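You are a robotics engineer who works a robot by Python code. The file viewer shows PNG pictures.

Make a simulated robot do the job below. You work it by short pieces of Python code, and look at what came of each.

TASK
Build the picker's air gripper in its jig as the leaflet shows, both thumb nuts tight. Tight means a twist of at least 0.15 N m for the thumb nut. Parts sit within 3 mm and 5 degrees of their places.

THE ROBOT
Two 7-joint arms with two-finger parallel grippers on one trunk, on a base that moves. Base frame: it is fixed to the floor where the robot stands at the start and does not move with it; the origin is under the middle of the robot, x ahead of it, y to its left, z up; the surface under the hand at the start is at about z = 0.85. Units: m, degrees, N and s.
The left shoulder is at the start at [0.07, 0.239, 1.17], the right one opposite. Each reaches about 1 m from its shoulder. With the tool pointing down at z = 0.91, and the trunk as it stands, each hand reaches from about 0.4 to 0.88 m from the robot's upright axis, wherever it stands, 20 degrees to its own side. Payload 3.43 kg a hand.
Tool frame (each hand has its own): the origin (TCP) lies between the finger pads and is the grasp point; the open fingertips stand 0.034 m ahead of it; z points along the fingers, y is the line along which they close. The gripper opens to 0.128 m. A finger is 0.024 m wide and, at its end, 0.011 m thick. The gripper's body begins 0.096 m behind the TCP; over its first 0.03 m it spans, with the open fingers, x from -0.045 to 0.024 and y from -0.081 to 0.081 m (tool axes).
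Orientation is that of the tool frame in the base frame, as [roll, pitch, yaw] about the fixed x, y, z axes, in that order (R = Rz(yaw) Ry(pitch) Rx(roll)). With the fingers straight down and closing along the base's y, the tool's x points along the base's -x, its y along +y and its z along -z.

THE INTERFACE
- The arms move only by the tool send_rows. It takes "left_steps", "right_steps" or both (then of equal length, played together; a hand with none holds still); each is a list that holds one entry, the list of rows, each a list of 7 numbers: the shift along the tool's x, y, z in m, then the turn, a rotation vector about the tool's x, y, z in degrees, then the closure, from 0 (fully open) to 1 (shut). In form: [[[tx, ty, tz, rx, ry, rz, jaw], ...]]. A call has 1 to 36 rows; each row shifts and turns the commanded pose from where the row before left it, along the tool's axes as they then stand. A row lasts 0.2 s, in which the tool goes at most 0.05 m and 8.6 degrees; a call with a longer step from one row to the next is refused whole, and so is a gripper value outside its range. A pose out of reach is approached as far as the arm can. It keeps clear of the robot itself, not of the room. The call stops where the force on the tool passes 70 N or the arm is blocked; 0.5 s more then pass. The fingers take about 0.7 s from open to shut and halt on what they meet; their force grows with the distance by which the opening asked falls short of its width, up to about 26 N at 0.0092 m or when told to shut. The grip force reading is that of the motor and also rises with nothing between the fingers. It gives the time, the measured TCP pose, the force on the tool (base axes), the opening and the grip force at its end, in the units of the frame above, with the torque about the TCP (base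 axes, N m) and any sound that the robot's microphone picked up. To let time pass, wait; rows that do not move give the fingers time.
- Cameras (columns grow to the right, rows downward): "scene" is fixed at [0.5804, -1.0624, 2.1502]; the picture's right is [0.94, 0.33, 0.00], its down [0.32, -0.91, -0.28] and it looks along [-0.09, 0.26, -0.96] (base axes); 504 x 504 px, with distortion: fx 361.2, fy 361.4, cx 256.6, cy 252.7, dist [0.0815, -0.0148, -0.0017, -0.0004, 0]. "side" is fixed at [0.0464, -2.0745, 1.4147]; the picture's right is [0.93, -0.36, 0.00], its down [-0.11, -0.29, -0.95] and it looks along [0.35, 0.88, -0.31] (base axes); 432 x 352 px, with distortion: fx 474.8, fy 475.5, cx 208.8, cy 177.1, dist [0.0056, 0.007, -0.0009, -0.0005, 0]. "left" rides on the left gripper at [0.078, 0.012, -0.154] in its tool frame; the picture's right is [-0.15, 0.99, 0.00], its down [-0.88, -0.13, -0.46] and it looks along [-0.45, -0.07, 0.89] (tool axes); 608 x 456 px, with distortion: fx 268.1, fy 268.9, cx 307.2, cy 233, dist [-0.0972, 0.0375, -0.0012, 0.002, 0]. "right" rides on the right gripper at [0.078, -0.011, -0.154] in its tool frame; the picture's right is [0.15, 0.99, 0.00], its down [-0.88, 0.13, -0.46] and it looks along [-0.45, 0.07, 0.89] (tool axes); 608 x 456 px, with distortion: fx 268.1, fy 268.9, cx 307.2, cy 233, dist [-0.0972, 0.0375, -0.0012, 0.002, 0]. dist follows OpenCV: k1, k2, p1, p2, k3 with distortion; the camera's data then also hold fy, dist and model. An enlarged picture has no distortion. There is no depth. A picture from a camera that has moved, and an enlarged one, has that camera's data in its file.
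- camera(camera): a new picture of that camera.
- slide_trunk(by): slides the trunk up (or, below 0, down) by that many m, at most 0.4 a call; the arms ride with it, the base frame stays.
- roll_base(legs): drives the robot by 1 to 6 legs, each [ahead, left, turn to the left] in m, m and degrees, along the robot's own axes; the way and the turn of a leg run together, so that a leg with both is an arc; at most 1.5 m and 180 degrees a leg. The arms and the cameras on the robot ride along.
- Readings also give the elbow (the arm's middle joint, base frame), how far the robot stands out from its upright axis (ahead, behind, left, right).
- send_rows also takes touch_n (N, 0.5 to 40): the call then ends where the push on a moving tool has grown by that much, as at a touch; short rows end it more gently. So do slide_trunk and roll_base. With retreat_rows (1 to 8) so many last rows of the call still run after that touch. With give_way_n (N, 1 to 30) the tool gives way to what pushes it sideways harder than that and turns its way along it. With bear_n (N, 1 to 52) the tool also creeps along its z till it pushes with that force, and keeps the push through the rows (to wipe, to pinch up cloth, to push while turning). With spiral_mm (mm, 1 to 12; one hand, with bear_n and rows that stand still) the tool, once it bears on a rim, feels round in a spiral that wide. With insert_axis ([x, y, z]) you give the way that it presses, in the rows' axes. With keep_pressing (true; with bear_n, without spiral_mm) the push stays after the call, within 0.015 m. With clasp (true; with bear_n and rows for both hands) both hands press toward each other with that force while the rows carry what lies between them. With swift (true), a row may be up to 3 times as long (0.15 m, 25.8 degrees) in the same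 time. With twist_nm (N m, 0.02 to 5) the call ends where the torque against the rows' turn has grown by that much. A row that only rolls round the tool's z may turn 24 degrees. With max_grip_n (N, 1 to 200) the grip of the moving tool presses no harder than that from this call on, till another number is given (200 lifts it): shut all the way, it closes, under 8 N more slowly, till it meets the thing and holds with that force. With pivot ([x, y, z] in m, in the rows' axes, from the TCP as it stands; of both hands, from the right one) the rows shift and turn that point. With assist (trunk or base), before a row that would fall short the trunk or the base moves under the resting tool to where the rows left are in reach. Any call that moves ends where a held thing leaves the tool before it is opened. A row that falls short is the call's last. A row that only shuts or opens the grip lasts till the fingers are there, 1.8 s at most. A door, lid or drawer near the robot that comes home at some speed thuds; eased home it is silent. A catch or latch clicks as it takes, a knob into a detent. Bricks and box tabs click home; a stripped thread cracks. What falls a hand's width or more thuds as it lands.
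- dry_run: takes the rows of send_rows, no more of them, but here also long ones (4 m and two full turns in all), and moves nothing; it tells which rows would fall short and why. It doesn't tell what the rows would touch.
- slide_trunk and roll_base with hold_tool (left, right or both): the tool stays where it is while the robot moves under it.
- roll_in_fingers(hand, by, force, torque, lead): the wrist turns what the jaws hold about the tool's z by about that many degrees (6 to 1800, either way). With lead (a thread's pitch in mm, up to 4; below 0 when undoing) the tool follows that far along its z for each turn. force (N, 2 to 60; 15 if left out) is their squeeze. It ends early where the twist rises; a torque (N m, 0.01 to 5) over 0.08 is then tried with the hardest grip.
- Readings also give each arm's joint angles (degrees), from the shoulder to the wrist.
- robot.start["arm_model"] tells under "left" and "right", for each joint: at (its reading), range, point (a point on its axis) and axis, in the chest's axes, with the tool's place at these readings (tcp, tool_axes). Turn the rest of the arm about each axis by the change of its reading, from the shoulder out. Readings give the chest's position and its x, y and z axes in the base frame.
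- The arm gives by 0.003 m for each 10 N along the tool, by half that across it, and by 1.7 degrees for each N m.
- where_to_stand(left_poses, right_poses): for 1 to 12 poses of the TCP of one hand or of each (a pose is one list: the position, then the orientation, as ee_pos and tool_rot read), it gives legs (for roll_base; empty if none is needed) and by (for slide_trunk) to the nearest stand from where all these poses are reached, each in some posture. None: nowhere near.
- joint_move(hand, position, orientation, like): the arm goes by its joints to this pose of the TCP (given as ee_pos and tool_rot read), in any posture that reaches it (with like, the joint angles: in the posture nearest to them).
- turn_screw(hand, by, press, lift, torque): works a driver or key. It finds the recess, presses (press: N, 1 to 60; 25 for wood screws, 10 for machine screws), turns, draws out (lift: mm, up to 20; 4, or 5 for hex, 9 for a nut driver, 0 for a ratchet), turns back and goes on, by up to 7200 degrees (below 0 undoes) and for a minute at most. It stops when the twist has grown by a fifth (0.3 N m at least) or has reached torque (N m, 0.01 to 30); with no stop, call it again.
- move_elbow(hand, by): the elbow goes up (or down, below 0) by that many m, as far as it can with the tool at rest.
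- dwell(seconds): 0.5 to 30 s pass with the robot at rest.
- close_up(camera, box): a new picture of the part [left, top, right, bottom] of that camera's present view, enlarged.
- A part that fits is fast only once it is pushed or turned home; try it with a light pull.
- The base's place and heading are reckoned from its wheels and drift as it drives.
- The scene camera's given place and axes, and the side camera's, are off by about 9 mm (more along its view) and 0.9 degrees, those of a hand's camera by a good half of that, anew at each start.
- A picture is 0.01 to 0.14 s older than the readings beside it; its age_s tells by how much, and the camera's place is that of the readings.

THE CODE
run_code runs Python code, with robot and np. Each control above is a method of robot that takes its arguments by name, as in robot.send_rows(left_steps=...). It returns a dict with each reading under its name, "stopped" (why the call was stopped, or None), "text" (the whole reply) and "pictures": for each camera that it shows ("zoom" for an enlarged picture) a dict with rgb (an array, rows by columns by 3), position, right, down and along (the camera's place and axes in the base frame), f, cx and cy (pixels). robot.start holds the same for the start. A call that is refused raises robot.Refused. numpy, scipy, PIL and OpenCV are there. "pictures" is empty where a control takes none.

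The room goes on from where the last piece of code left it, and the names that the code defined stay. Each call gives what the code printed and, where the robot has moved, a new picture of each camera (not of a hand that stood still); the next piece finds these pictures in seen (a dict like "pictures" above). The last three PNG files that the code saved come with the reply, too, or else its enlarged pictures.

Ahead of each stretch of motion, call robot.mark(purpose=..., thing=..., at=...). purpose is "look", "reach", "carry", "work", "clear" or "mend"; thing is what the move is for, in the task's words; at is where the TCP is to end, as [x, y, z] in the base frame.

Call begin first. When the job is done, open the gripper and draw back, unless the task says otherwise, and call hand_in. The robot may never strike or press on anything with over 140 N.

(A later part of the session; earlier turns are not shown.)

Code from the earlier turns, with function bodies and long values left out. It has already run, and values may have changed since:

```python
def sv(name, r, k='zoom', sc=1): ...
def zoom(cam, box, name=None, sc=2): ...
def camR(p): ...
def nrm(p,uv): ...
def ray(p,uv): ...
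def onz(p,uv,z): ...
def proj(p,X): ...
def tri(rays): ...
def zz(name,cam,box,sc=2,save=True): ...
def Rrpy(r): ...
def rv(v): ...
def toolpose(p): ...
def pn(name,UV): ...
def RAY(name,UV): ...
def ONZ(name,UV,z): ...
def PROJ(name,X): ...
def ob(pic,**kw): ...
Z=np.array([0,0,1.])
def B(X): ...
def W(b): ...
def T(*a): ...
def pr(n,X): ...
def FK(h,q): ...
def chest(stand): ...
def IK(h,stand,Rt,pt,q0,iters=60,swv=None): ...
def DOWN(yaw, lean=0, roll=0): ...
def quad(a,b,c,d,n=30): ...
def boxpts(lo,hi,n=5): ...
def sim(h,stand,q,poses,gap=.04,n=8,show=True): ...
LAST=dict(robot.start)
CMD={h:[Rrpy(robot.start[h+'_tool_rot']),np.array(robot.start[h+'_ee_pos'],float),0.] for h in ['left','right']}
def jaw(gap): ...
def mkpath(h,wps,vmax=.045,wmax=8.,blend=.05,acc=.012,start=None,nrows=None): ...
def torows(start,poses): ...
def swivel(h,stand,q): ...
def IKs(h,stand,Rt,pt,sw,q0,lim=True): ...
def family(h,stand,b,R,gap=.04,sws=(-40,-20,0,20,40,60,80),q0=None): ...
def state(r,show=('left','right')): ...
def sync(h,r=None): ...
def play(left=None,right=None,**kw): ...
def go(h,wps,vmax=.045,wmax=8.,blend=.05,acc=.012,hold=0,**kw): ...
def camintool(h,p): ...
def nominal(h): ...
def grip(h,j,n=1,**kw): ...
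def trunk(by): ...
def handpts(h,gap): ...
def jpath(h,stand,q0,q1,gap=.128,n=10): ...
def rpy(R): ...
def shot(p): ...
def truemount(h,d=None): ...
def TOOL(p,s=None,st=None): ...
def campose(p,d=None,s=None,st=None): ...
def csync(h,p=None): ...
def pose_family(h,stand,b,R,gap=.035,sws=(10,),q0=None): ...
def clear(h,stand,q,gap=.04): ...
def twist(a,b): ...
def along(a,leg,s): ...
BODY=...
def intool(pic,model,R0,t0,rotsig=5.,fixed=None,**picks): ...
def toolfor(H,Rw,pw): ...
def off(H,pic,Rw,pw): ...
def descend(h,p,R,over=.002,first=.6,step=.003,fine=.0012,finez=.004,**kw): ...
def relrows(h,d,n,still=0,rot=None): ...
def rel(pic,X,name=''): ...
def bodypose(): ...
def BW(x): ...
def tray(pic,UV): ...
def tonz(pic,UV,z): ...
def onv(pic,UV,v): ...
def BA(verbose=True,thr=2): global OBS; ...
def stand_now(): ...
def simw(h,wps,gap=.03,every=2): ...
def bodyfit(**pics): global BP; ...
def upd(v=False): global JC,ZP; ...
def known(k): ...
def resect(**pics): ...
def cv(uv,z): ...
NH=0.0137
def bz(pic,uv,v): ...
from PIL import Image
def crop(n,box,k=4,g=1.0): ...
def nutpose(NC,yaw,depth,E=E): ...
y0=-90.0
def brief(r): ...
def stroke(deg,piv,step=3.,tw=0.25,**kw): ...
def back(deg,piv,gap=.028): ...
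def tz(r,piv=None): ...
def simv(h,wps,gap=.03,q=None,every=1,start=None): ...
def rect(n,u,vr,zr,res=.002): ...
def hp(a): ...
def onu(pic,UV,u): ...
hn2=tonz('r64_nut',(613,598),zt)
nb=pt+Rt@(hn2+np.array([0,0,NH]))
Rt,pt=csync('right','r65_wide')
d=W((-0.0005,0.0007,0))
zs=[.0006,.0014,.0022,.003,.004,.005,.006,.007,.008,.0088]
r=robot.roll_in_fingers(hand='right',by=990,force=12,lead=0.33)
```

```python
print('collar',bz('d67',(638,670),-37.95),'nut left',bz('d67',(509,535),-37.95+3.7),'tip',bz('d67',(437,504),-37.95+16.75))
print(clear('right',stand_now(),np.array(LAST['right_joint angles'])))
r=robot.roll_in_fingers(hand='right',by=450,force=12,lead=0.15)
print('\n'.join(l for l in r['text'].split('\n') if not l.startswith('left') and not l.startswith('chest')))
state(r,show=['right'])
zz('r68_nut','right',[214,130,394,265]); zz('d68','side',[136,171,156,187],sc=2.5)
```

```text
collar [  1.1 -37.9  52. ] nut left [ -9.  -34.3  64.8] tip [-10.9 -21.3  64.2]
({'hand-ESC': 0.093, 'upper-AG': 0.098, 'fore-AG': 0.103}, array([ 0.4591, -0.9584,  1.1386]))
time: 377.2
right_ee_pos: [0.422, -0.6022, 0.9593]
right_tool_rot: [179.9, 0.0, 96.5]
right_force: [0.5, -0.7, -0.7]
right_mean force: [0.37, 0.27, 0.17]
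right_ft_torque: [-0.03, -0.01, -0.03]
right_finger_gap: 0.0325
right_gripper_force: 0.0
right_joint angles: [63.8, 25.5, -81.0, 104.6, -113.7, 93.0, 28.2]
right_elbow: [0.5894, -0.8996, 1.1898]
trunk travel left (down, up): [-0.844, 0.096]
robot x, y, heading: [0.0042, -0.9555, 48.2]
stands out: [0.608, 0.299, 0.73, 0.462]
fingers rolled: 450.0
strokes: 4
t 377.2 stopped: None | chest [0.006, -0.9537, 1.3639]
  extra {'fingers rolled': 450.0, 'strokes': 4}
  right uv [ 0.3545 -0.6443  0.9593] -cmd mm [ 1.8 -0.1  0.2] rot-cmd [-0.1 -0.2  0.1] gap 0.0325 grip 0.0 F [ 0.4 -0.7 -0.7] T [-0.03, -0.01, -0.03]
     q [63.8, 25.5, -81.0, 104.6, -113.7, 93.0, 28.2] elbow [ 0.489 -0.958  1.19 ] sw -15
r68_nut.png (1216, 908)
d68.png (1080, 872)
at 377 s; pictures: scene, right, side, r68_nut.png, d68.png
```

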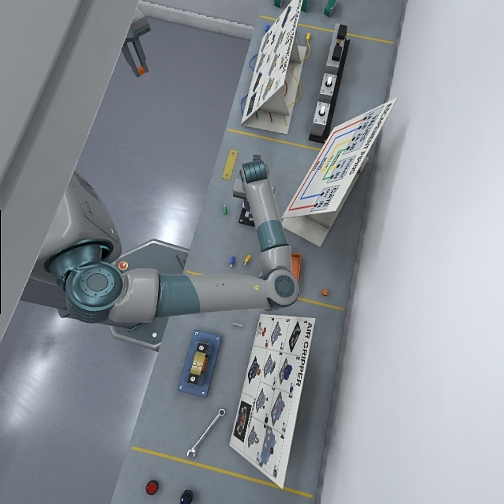

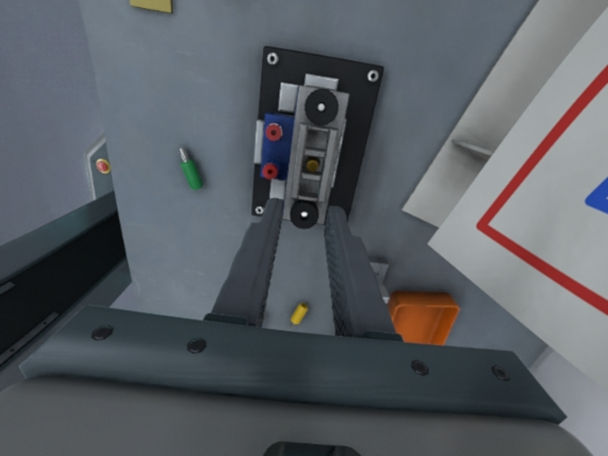

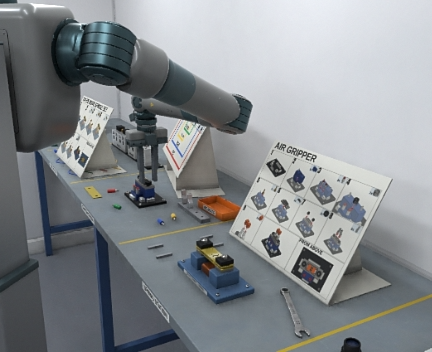

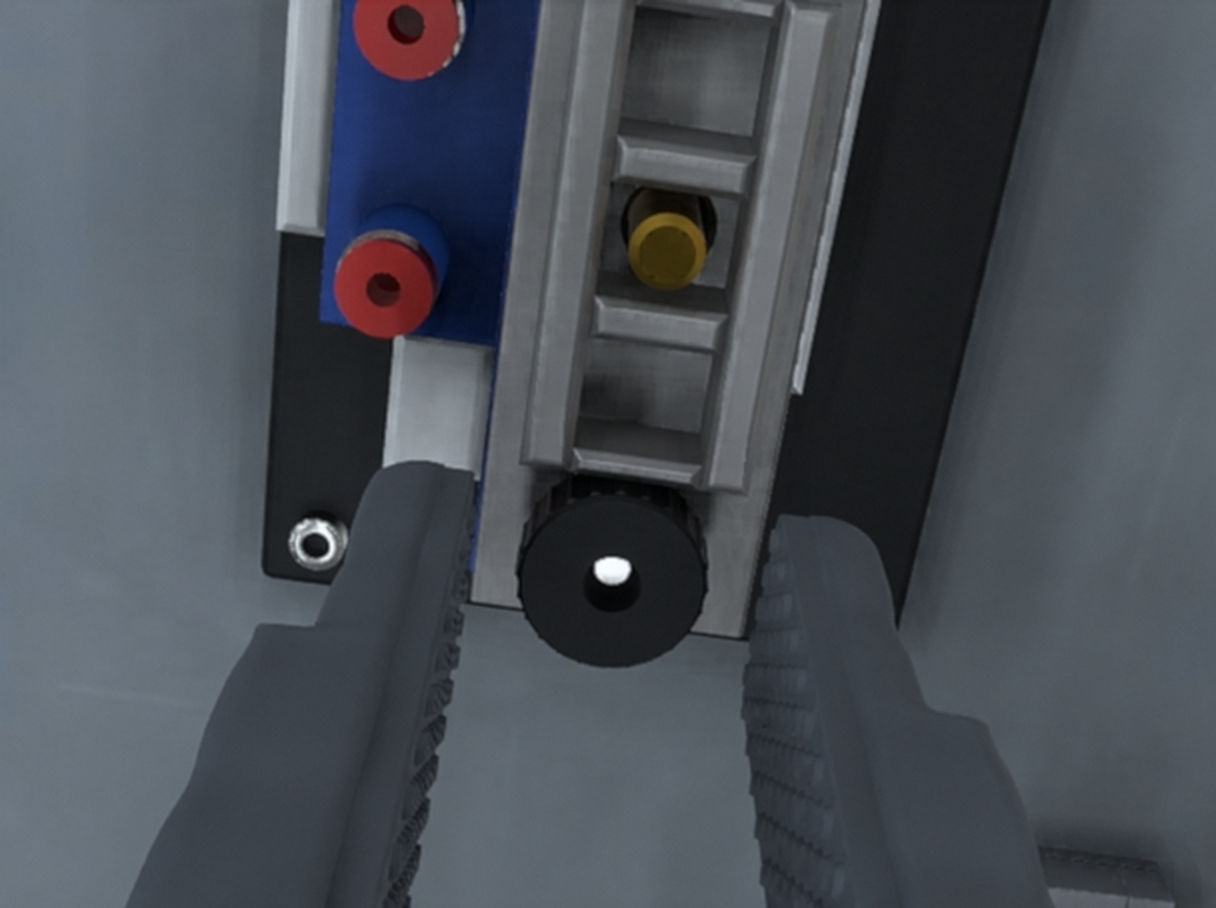

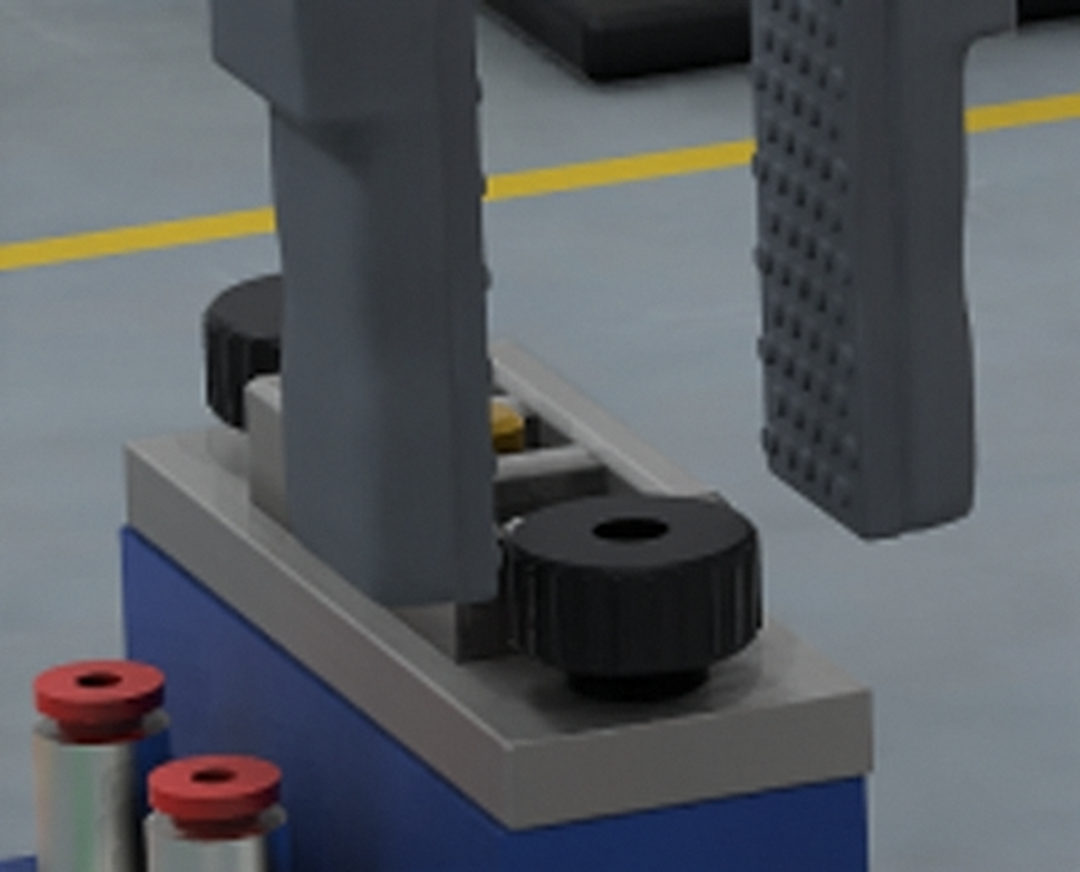

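```python
print('top',bz('d68',(631,528),-37.95),'collar',bz('d68',(638,681),-37.95),'tips',bz('d68',(497,600),-37.95-12.5),bz('d68',(868,541),-37.95-12.5),'flange',bz('d68',(511,745),-48.7))
resect(r68_nut=dict(jFR=(317,543),F_R=(384,289),F_L=(407,23)))
Rt,pt=TOOL('r68_nut'); print(B(pt),'tips at',(pt[2]-.034-BP[1][2])*1000)
hn=tonz('r68_nut',(612,585),.0336); print('nut in tool',hn*1000)
for nm,uv,z in [('guide L',(523,463),.0365),('guide R',(745,491),.0365)]:
    print(nm,((tonz('r68_nut',uv,z)-hn)*1000).round(1))
```

```text
top [  1.  -37.9  65. ] collar [  1.  -37.9  51. ] tips [-16.  -50.6  64.7] [ 18.2 -50.3  64.8] flange [-14.7 -48.8  50.8]
resect [-1.   1.7 -0.2] [-0.03 -0.05  0.06] rms 0.85 max 1.2
[ 0.3601 -0.6444  0.9599] tips at 65.7819076449222
nut in tool [ 0.6794 -0.1935 33.6   ]
guide L [ 12.  -11.8   2.9]
guide R [12.4 13.3  2.9]
at 377 s; pictures: none, as the robot has not moved
```

```python
Rt,pt=csync('right','r68_nut'); CMD['right'][2]=jaw(.0325)
hn=tonz('r68_nut',(612,585),.0337); NC=pt+Rt@hn; E2=-0.0076
R1,p1=nutpose(NC,y0+4,0.0003,E2); R2,p2=nutpose(NC,y0+24,0.0068,E2)
robot.mark(purpose='work',thing='second thumb nut',at=[float(x) for x in p2])
rows=[[Rt,(pt+p1)/2,jaw(.031)],[R1,p1,jaw(.029)]]
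for f in (.25,.5,.75,1,1):
    R,p=nutpose(NC,y0+4+20*f,0.0003+0.0065*f,E2); rows.append([R,p,jaw(.029)])
r=play(right=rows,touch_n=6)
zz('r69_nut','right',[214,130,394,265]); zz('d69','side',[136,171,156,187],sc=2.5)
```

```text
t 379.3 stopped: None | chest [0.0061, -0.9539, 1.3639]
  extra {"right joints allow a turn about the tool's z of": [180.0, -180.0]}
  right uv [ 0.3585 -0.6495  0.9532] -cmd mm [-4.5  1.3 -0.2] rot-cmd [-0.09 -0.04 -0.1 ] gap 0.0291 grip 0.1 F [-0.1 -0.3  0.3] T [0.0, 0.0, -0.04]
     q [65.6, 26.7, -84.3, 104.9, -112.6, 90.2, 5.0] elbow [ 0.491 -0.961  1.205] sw -12
r69_nut.png (1216, 908)
d69.png (1080, 872)
at 379 s; pictures: scene, right, side, r69_nut.png, d69.png
```

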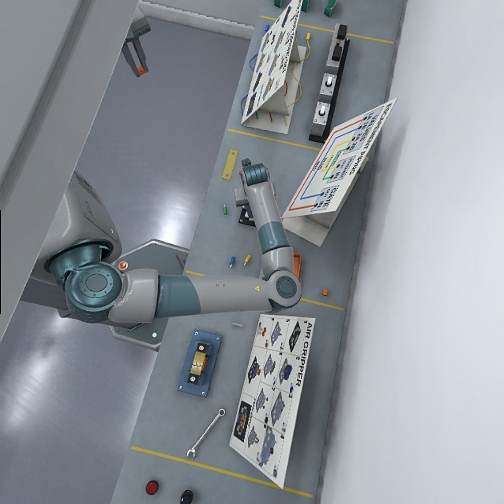

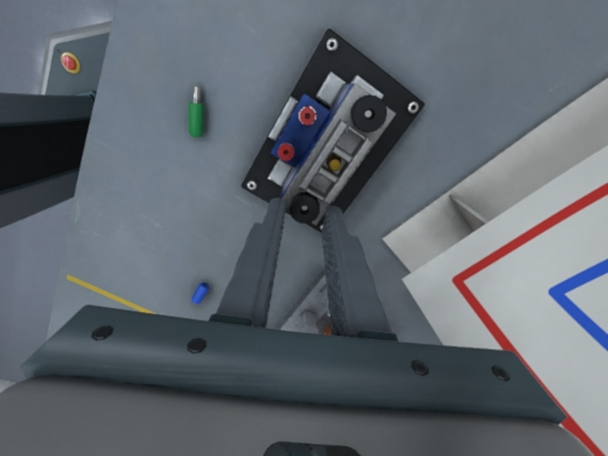

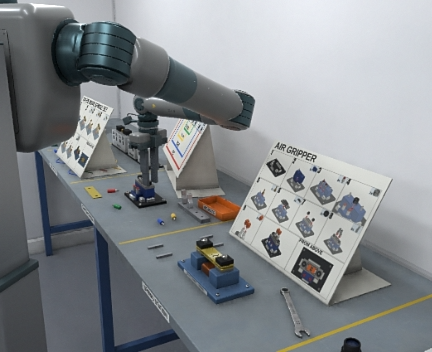

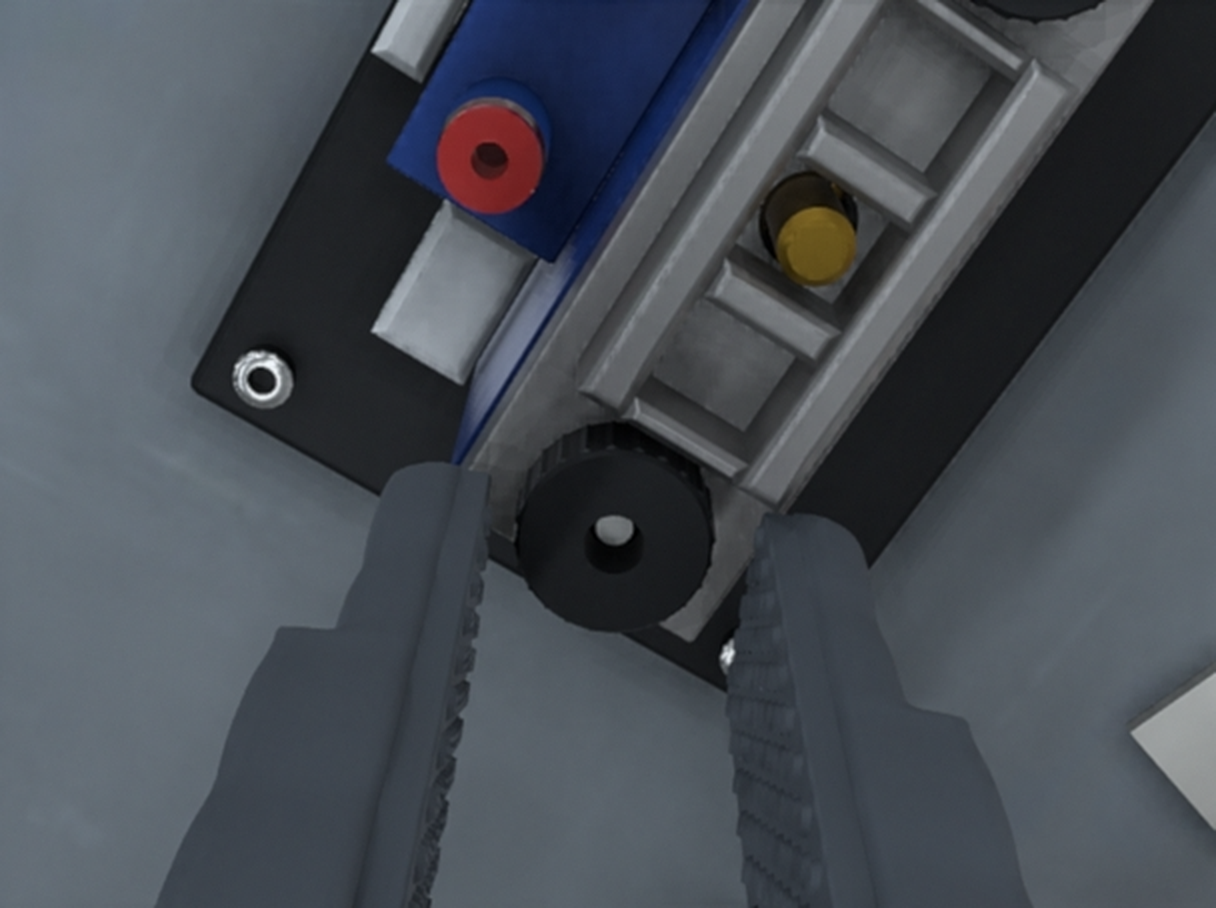

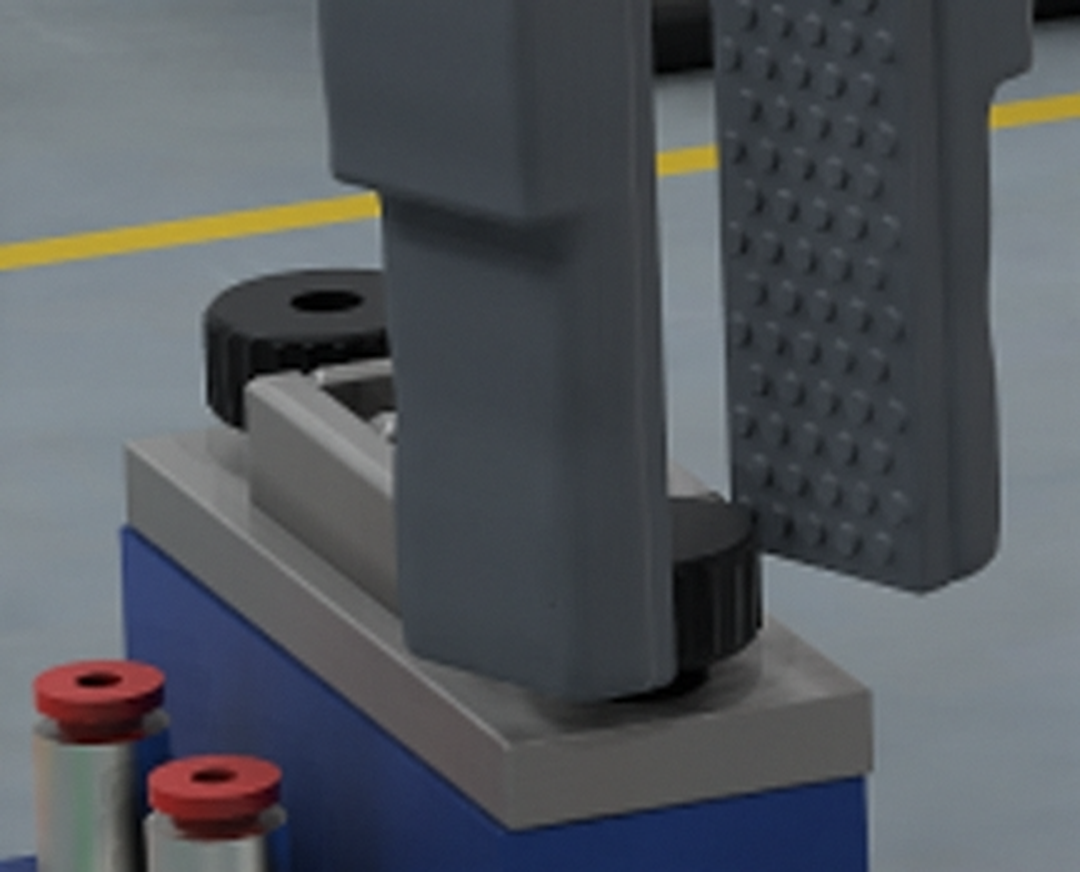

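```python
hn=tonz('r69_nut',(614,545),.0275); print(hn*1000); PIV=[float(hn[0]),0.,float(hn[2])]
r=grip('right',1.0,max_grip_n=200)
KB=[279,188,331,227]
zz('k1','right',KB,save=False)
r=robot.send_rows(right_steps=[[[0,0,0,0,0,4.45,1.0]]*9],pivot=PIV); brief(r); print(tz(r))
zz('k2','right',KB,save=False); zz('d70','side',[136,171,156,187],sc=2.5)
a=[crop(n,(250,50,950,550),1,.5) for n in ('k1','k2')]
Image.fromarray(np.hstack([np.array(x) for x in a])).save('cmp.png')
```

```text
[ 8.0998 -0.9776 27.5   ]
t 379.8 stopped: None | chest [0.0059, -0.9539, 1.3639]
  extra {"right joints allow a turn about the tool's z of": [180.0, -180.0]}
  right uv [ 0.3586 -0.6501  0.9529] -cmd mm [-4.5  0.7 -0.5] rot-cmd [-0.14 -0.17 -0.1 ] gap 0.0203 grip 26.2 F [-1.1 -1.1  0.6] T [0.04, -0.07, 0.03]
     q [65.6, 26.5, -84.4, 104.9, -112.7, 90.3, 5.2] elbow [ 0.491 -0.962  1.2  ] sw -12
time: 382.2 | right_tool_rot: [179.7, 0.0, 80.3] | right_force: [1.4, -0.7, 3.0] | right_ft_torque: [0.04, 0.11, 0.12] | right_finger_gap: 0.0203 | right_gripper_force: 25.9
0.132
d70.png (1080, 872)
at 382 s; pictures: scene, right, side, d70.png, cmp.png
```

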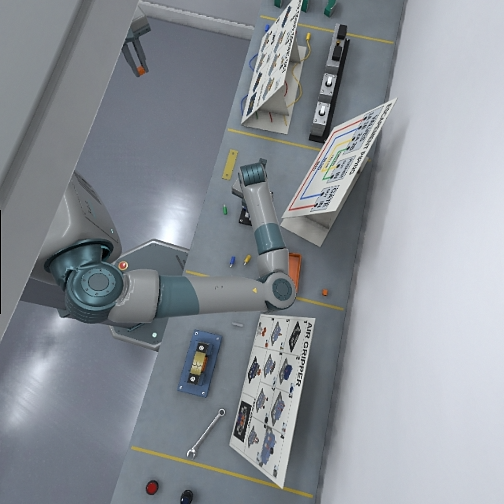

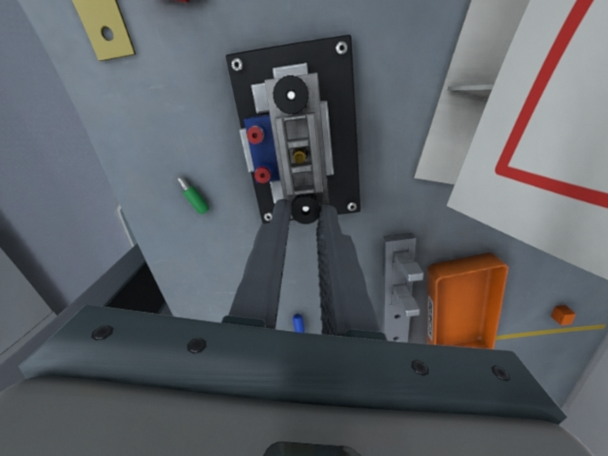

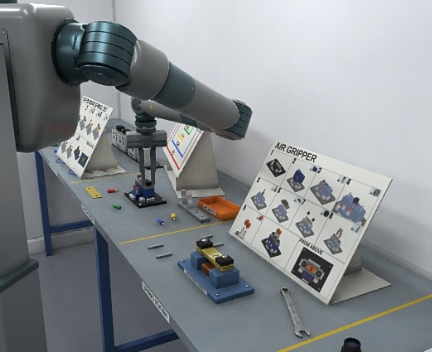

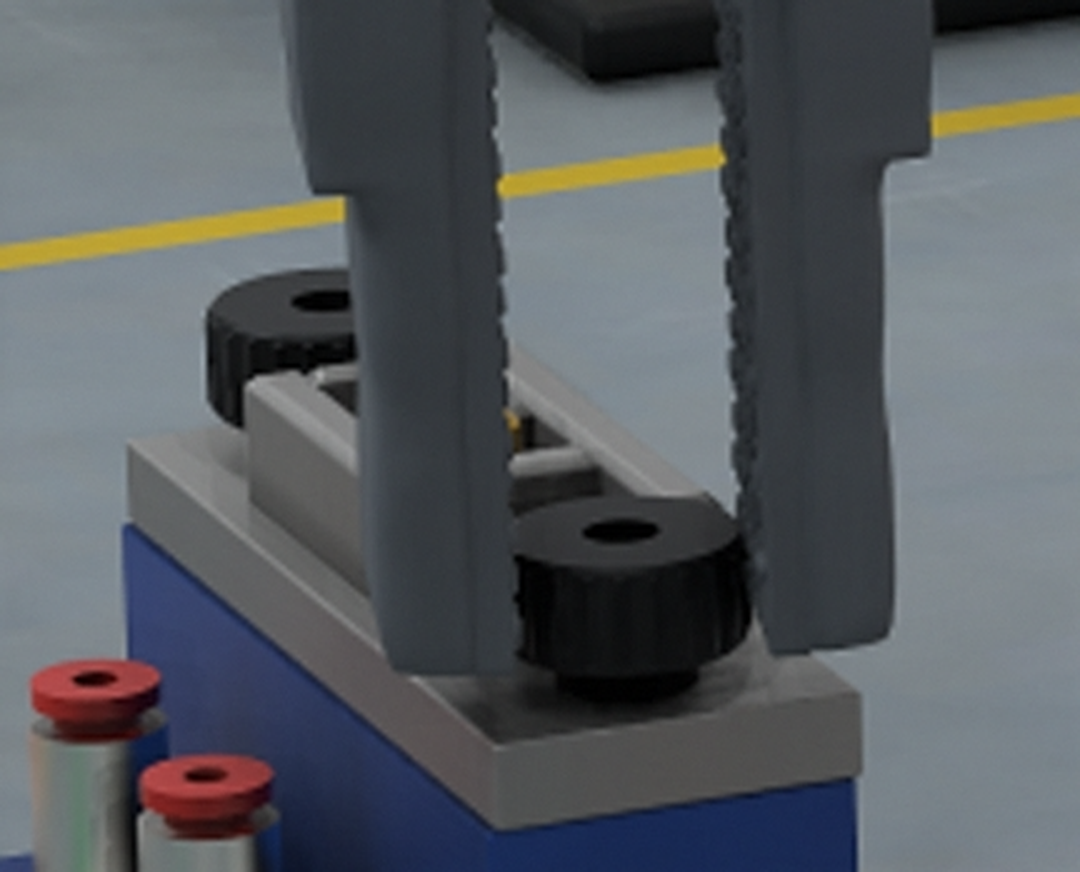

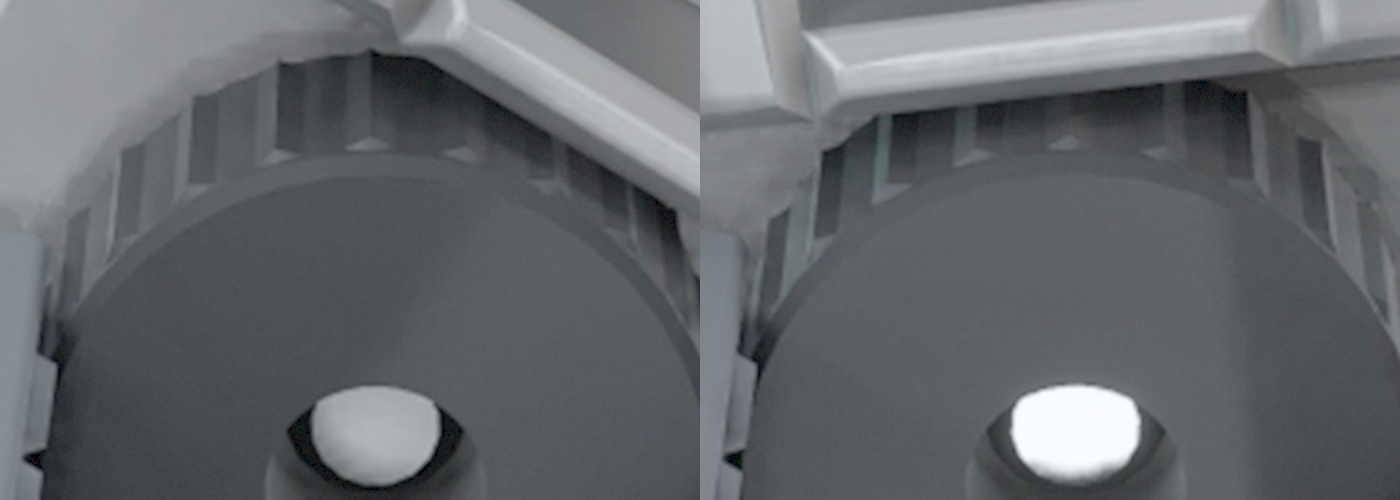

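```python
r=back(36,PIV); print(tz(r))
zz('k3','right',KB,save=False)
r=robot.send_rows(right_steps=[[[0,0,0,0,0,4.45,1.0]]*8],pivot=PIV); brief(r); print(tz(r))
zz('k4','right',KB,save=False); zz('d71','side',[136,171,156,187],sc=2.5,save=False)
a=[crop(n,(250,50,950,450),1,.5) for n in ('k3','k4')]
b=[np.array(crop(n,(490,520,770,710),5,.45))[150:600] for n in ('d70','d71')]
Image.fromarray(np.vstack([np.hstack([np.array(x) for x in a])]+b)).save('cmp.png')
```

```text
time: 384.7 | right_tool_rot: [179.7, 0.3, 116.1] | right_force: [-1.1, -0.9, -0.3] | right_mean force: [-0.26, -0.01, -0.1] | right_ft_torque: [0.01, -0.03, 0.05] | right_finger_gap: 0.0203 | right_gripper_force: 26.4
0.039
time: 386.8 | right_tool_rot: [179.9, 0.2, 81.2] | right_force: [-1.6, -2.5, 0.4] | right_ft_torque: [-0.12, 0.05, 0.18] | right_finger_gap: 0.0202 | right_gripper_force: 26.2
0.171
at 387 s; pictures: scene, side, cmp.png
```

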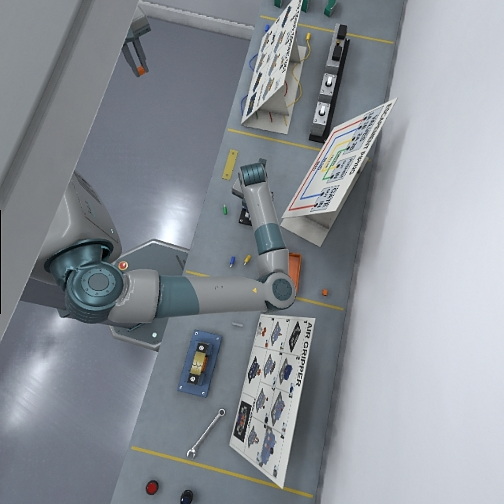

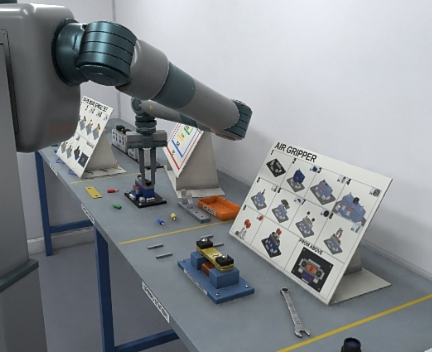

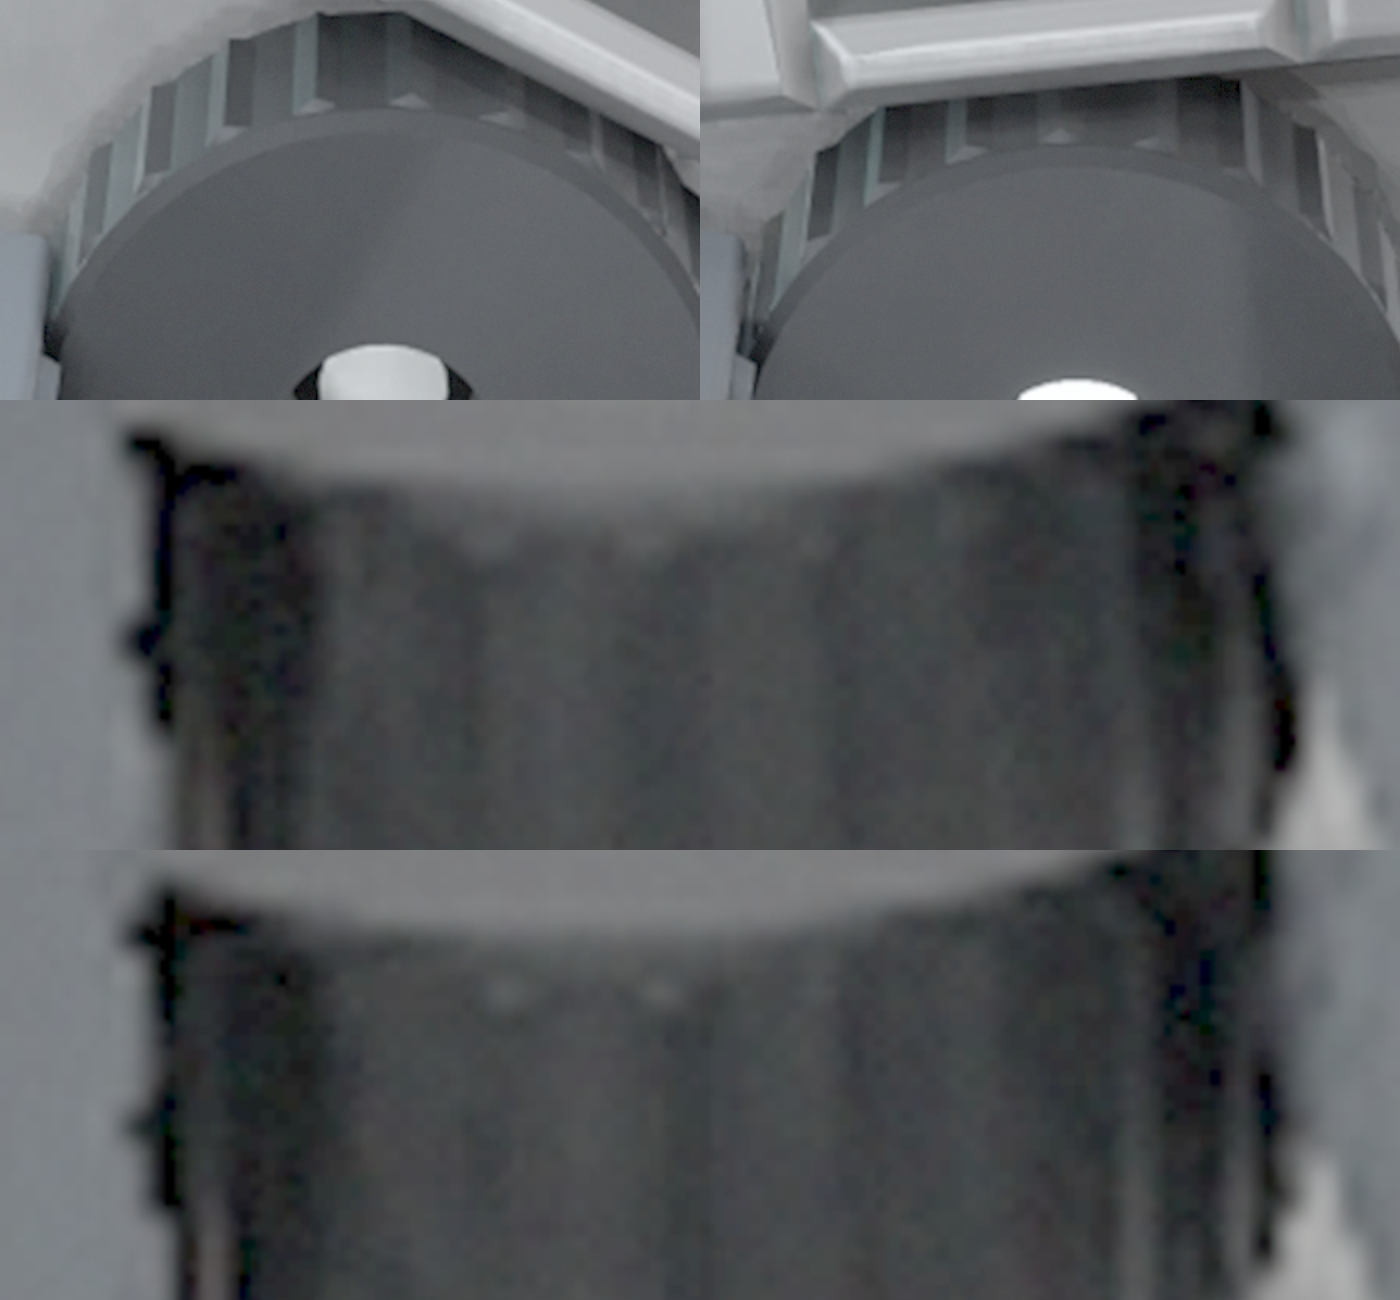

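```python
r=back(14,PIV); print(tz(r))
zz('k5','right',KB,save=False); zz('d72a','side',[136,171,156,187],sc=2.5,save=False)
r=robot.send_rows(right_steps=[[[0,0,0,0,0,4.6,1.0]]*3],pivot=PIV); brief(r); print(tz(r))
zz('k6','right',KB,save=False); zz('d72','side',[136,171,156,187],sc=2.5,save=False)
a=[crop(n,(250,50,950,450),1,.5) for n in ('k5','k6')]
b=[np.array(crop(n,(490,520,770,710),5,.45))[150:450] for n in ('d71','d72a','d72')]
Image.fromarray(np.vstack([np.hstack([np.array(x) for x in a])]+b)).save('cmp.png')
```

```text
time: 388.8 | right_tool_rot: [179.8, 0.2, 94.6] | right_force: [-0.2, -1.5, 0.1] | right_mean force: [-0.09, -0.2, -0.02] | right_ft_torque: [0.02, 0.07, 0.03] | right_finger_gap: 0.0202 | right_gripper_force: 26.4
0.028
time: 389.9 | right_tool_rot: [180.0, -0.1, 81.2] | right_force: [-2.4, -1.2, 1.3] | right_ft_torque: [-0.04, 0.04, 0.27] | right_finger_gap: 0.0203 | right_gripper_force: 26.4
0.252
at 390 s; pictures: scene, side, cmp.png
```

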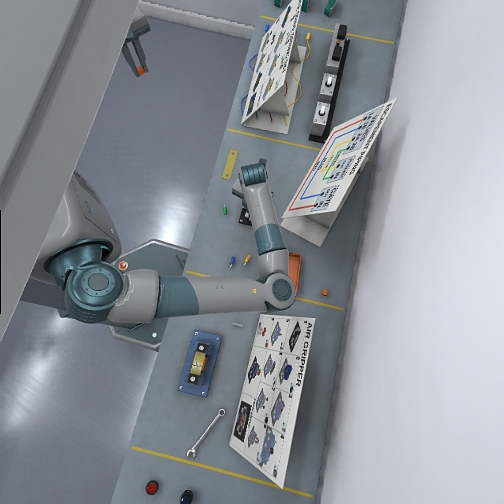

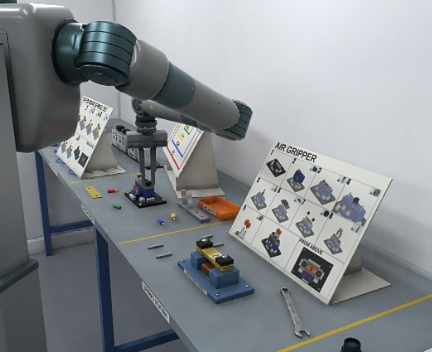

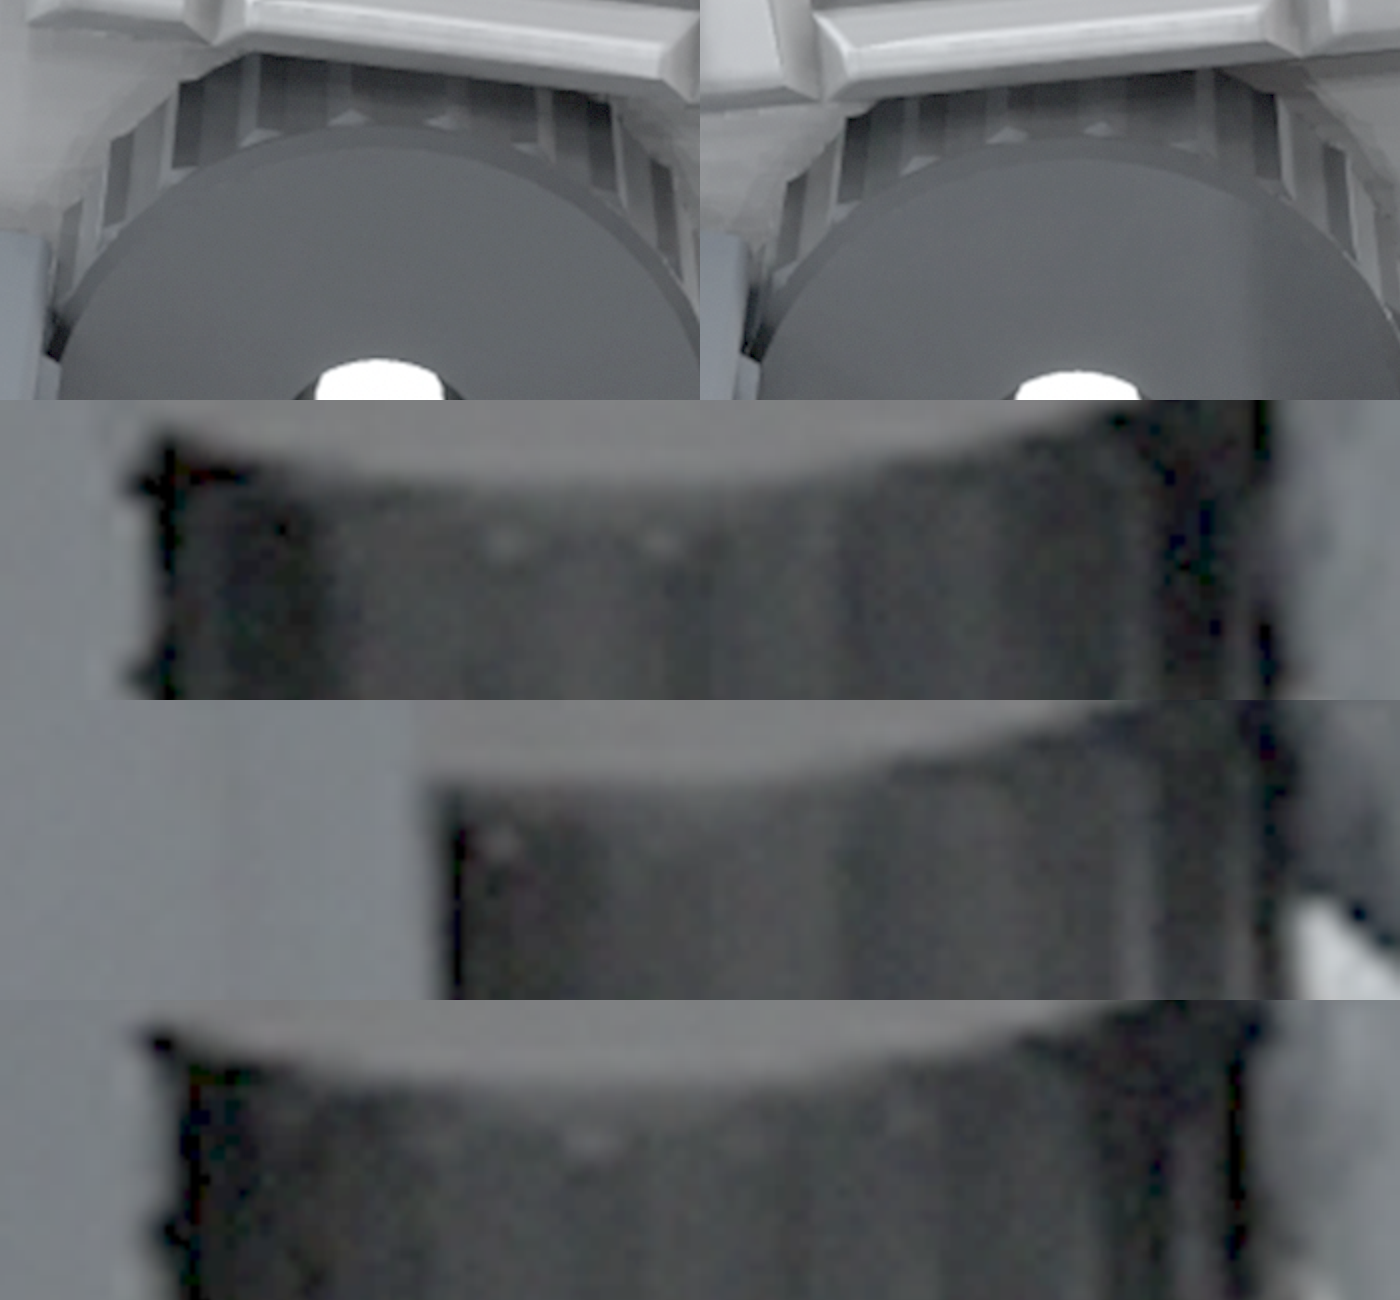

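```python
zz('r73_guide','right',[255,105,345,205]); zz('r73_rack','right',[365,225,475,345]); zz('d73_rack','side',[178,184,216,222],sc=2.5)
```

```text
r73_guide.png (1216, 908)
r73_rack.png (1216, 908)
d73_rack.png (1080, 872)
at 390 s; pictures: r73_guide.png, r73_rack.png, d73_rack.png
```

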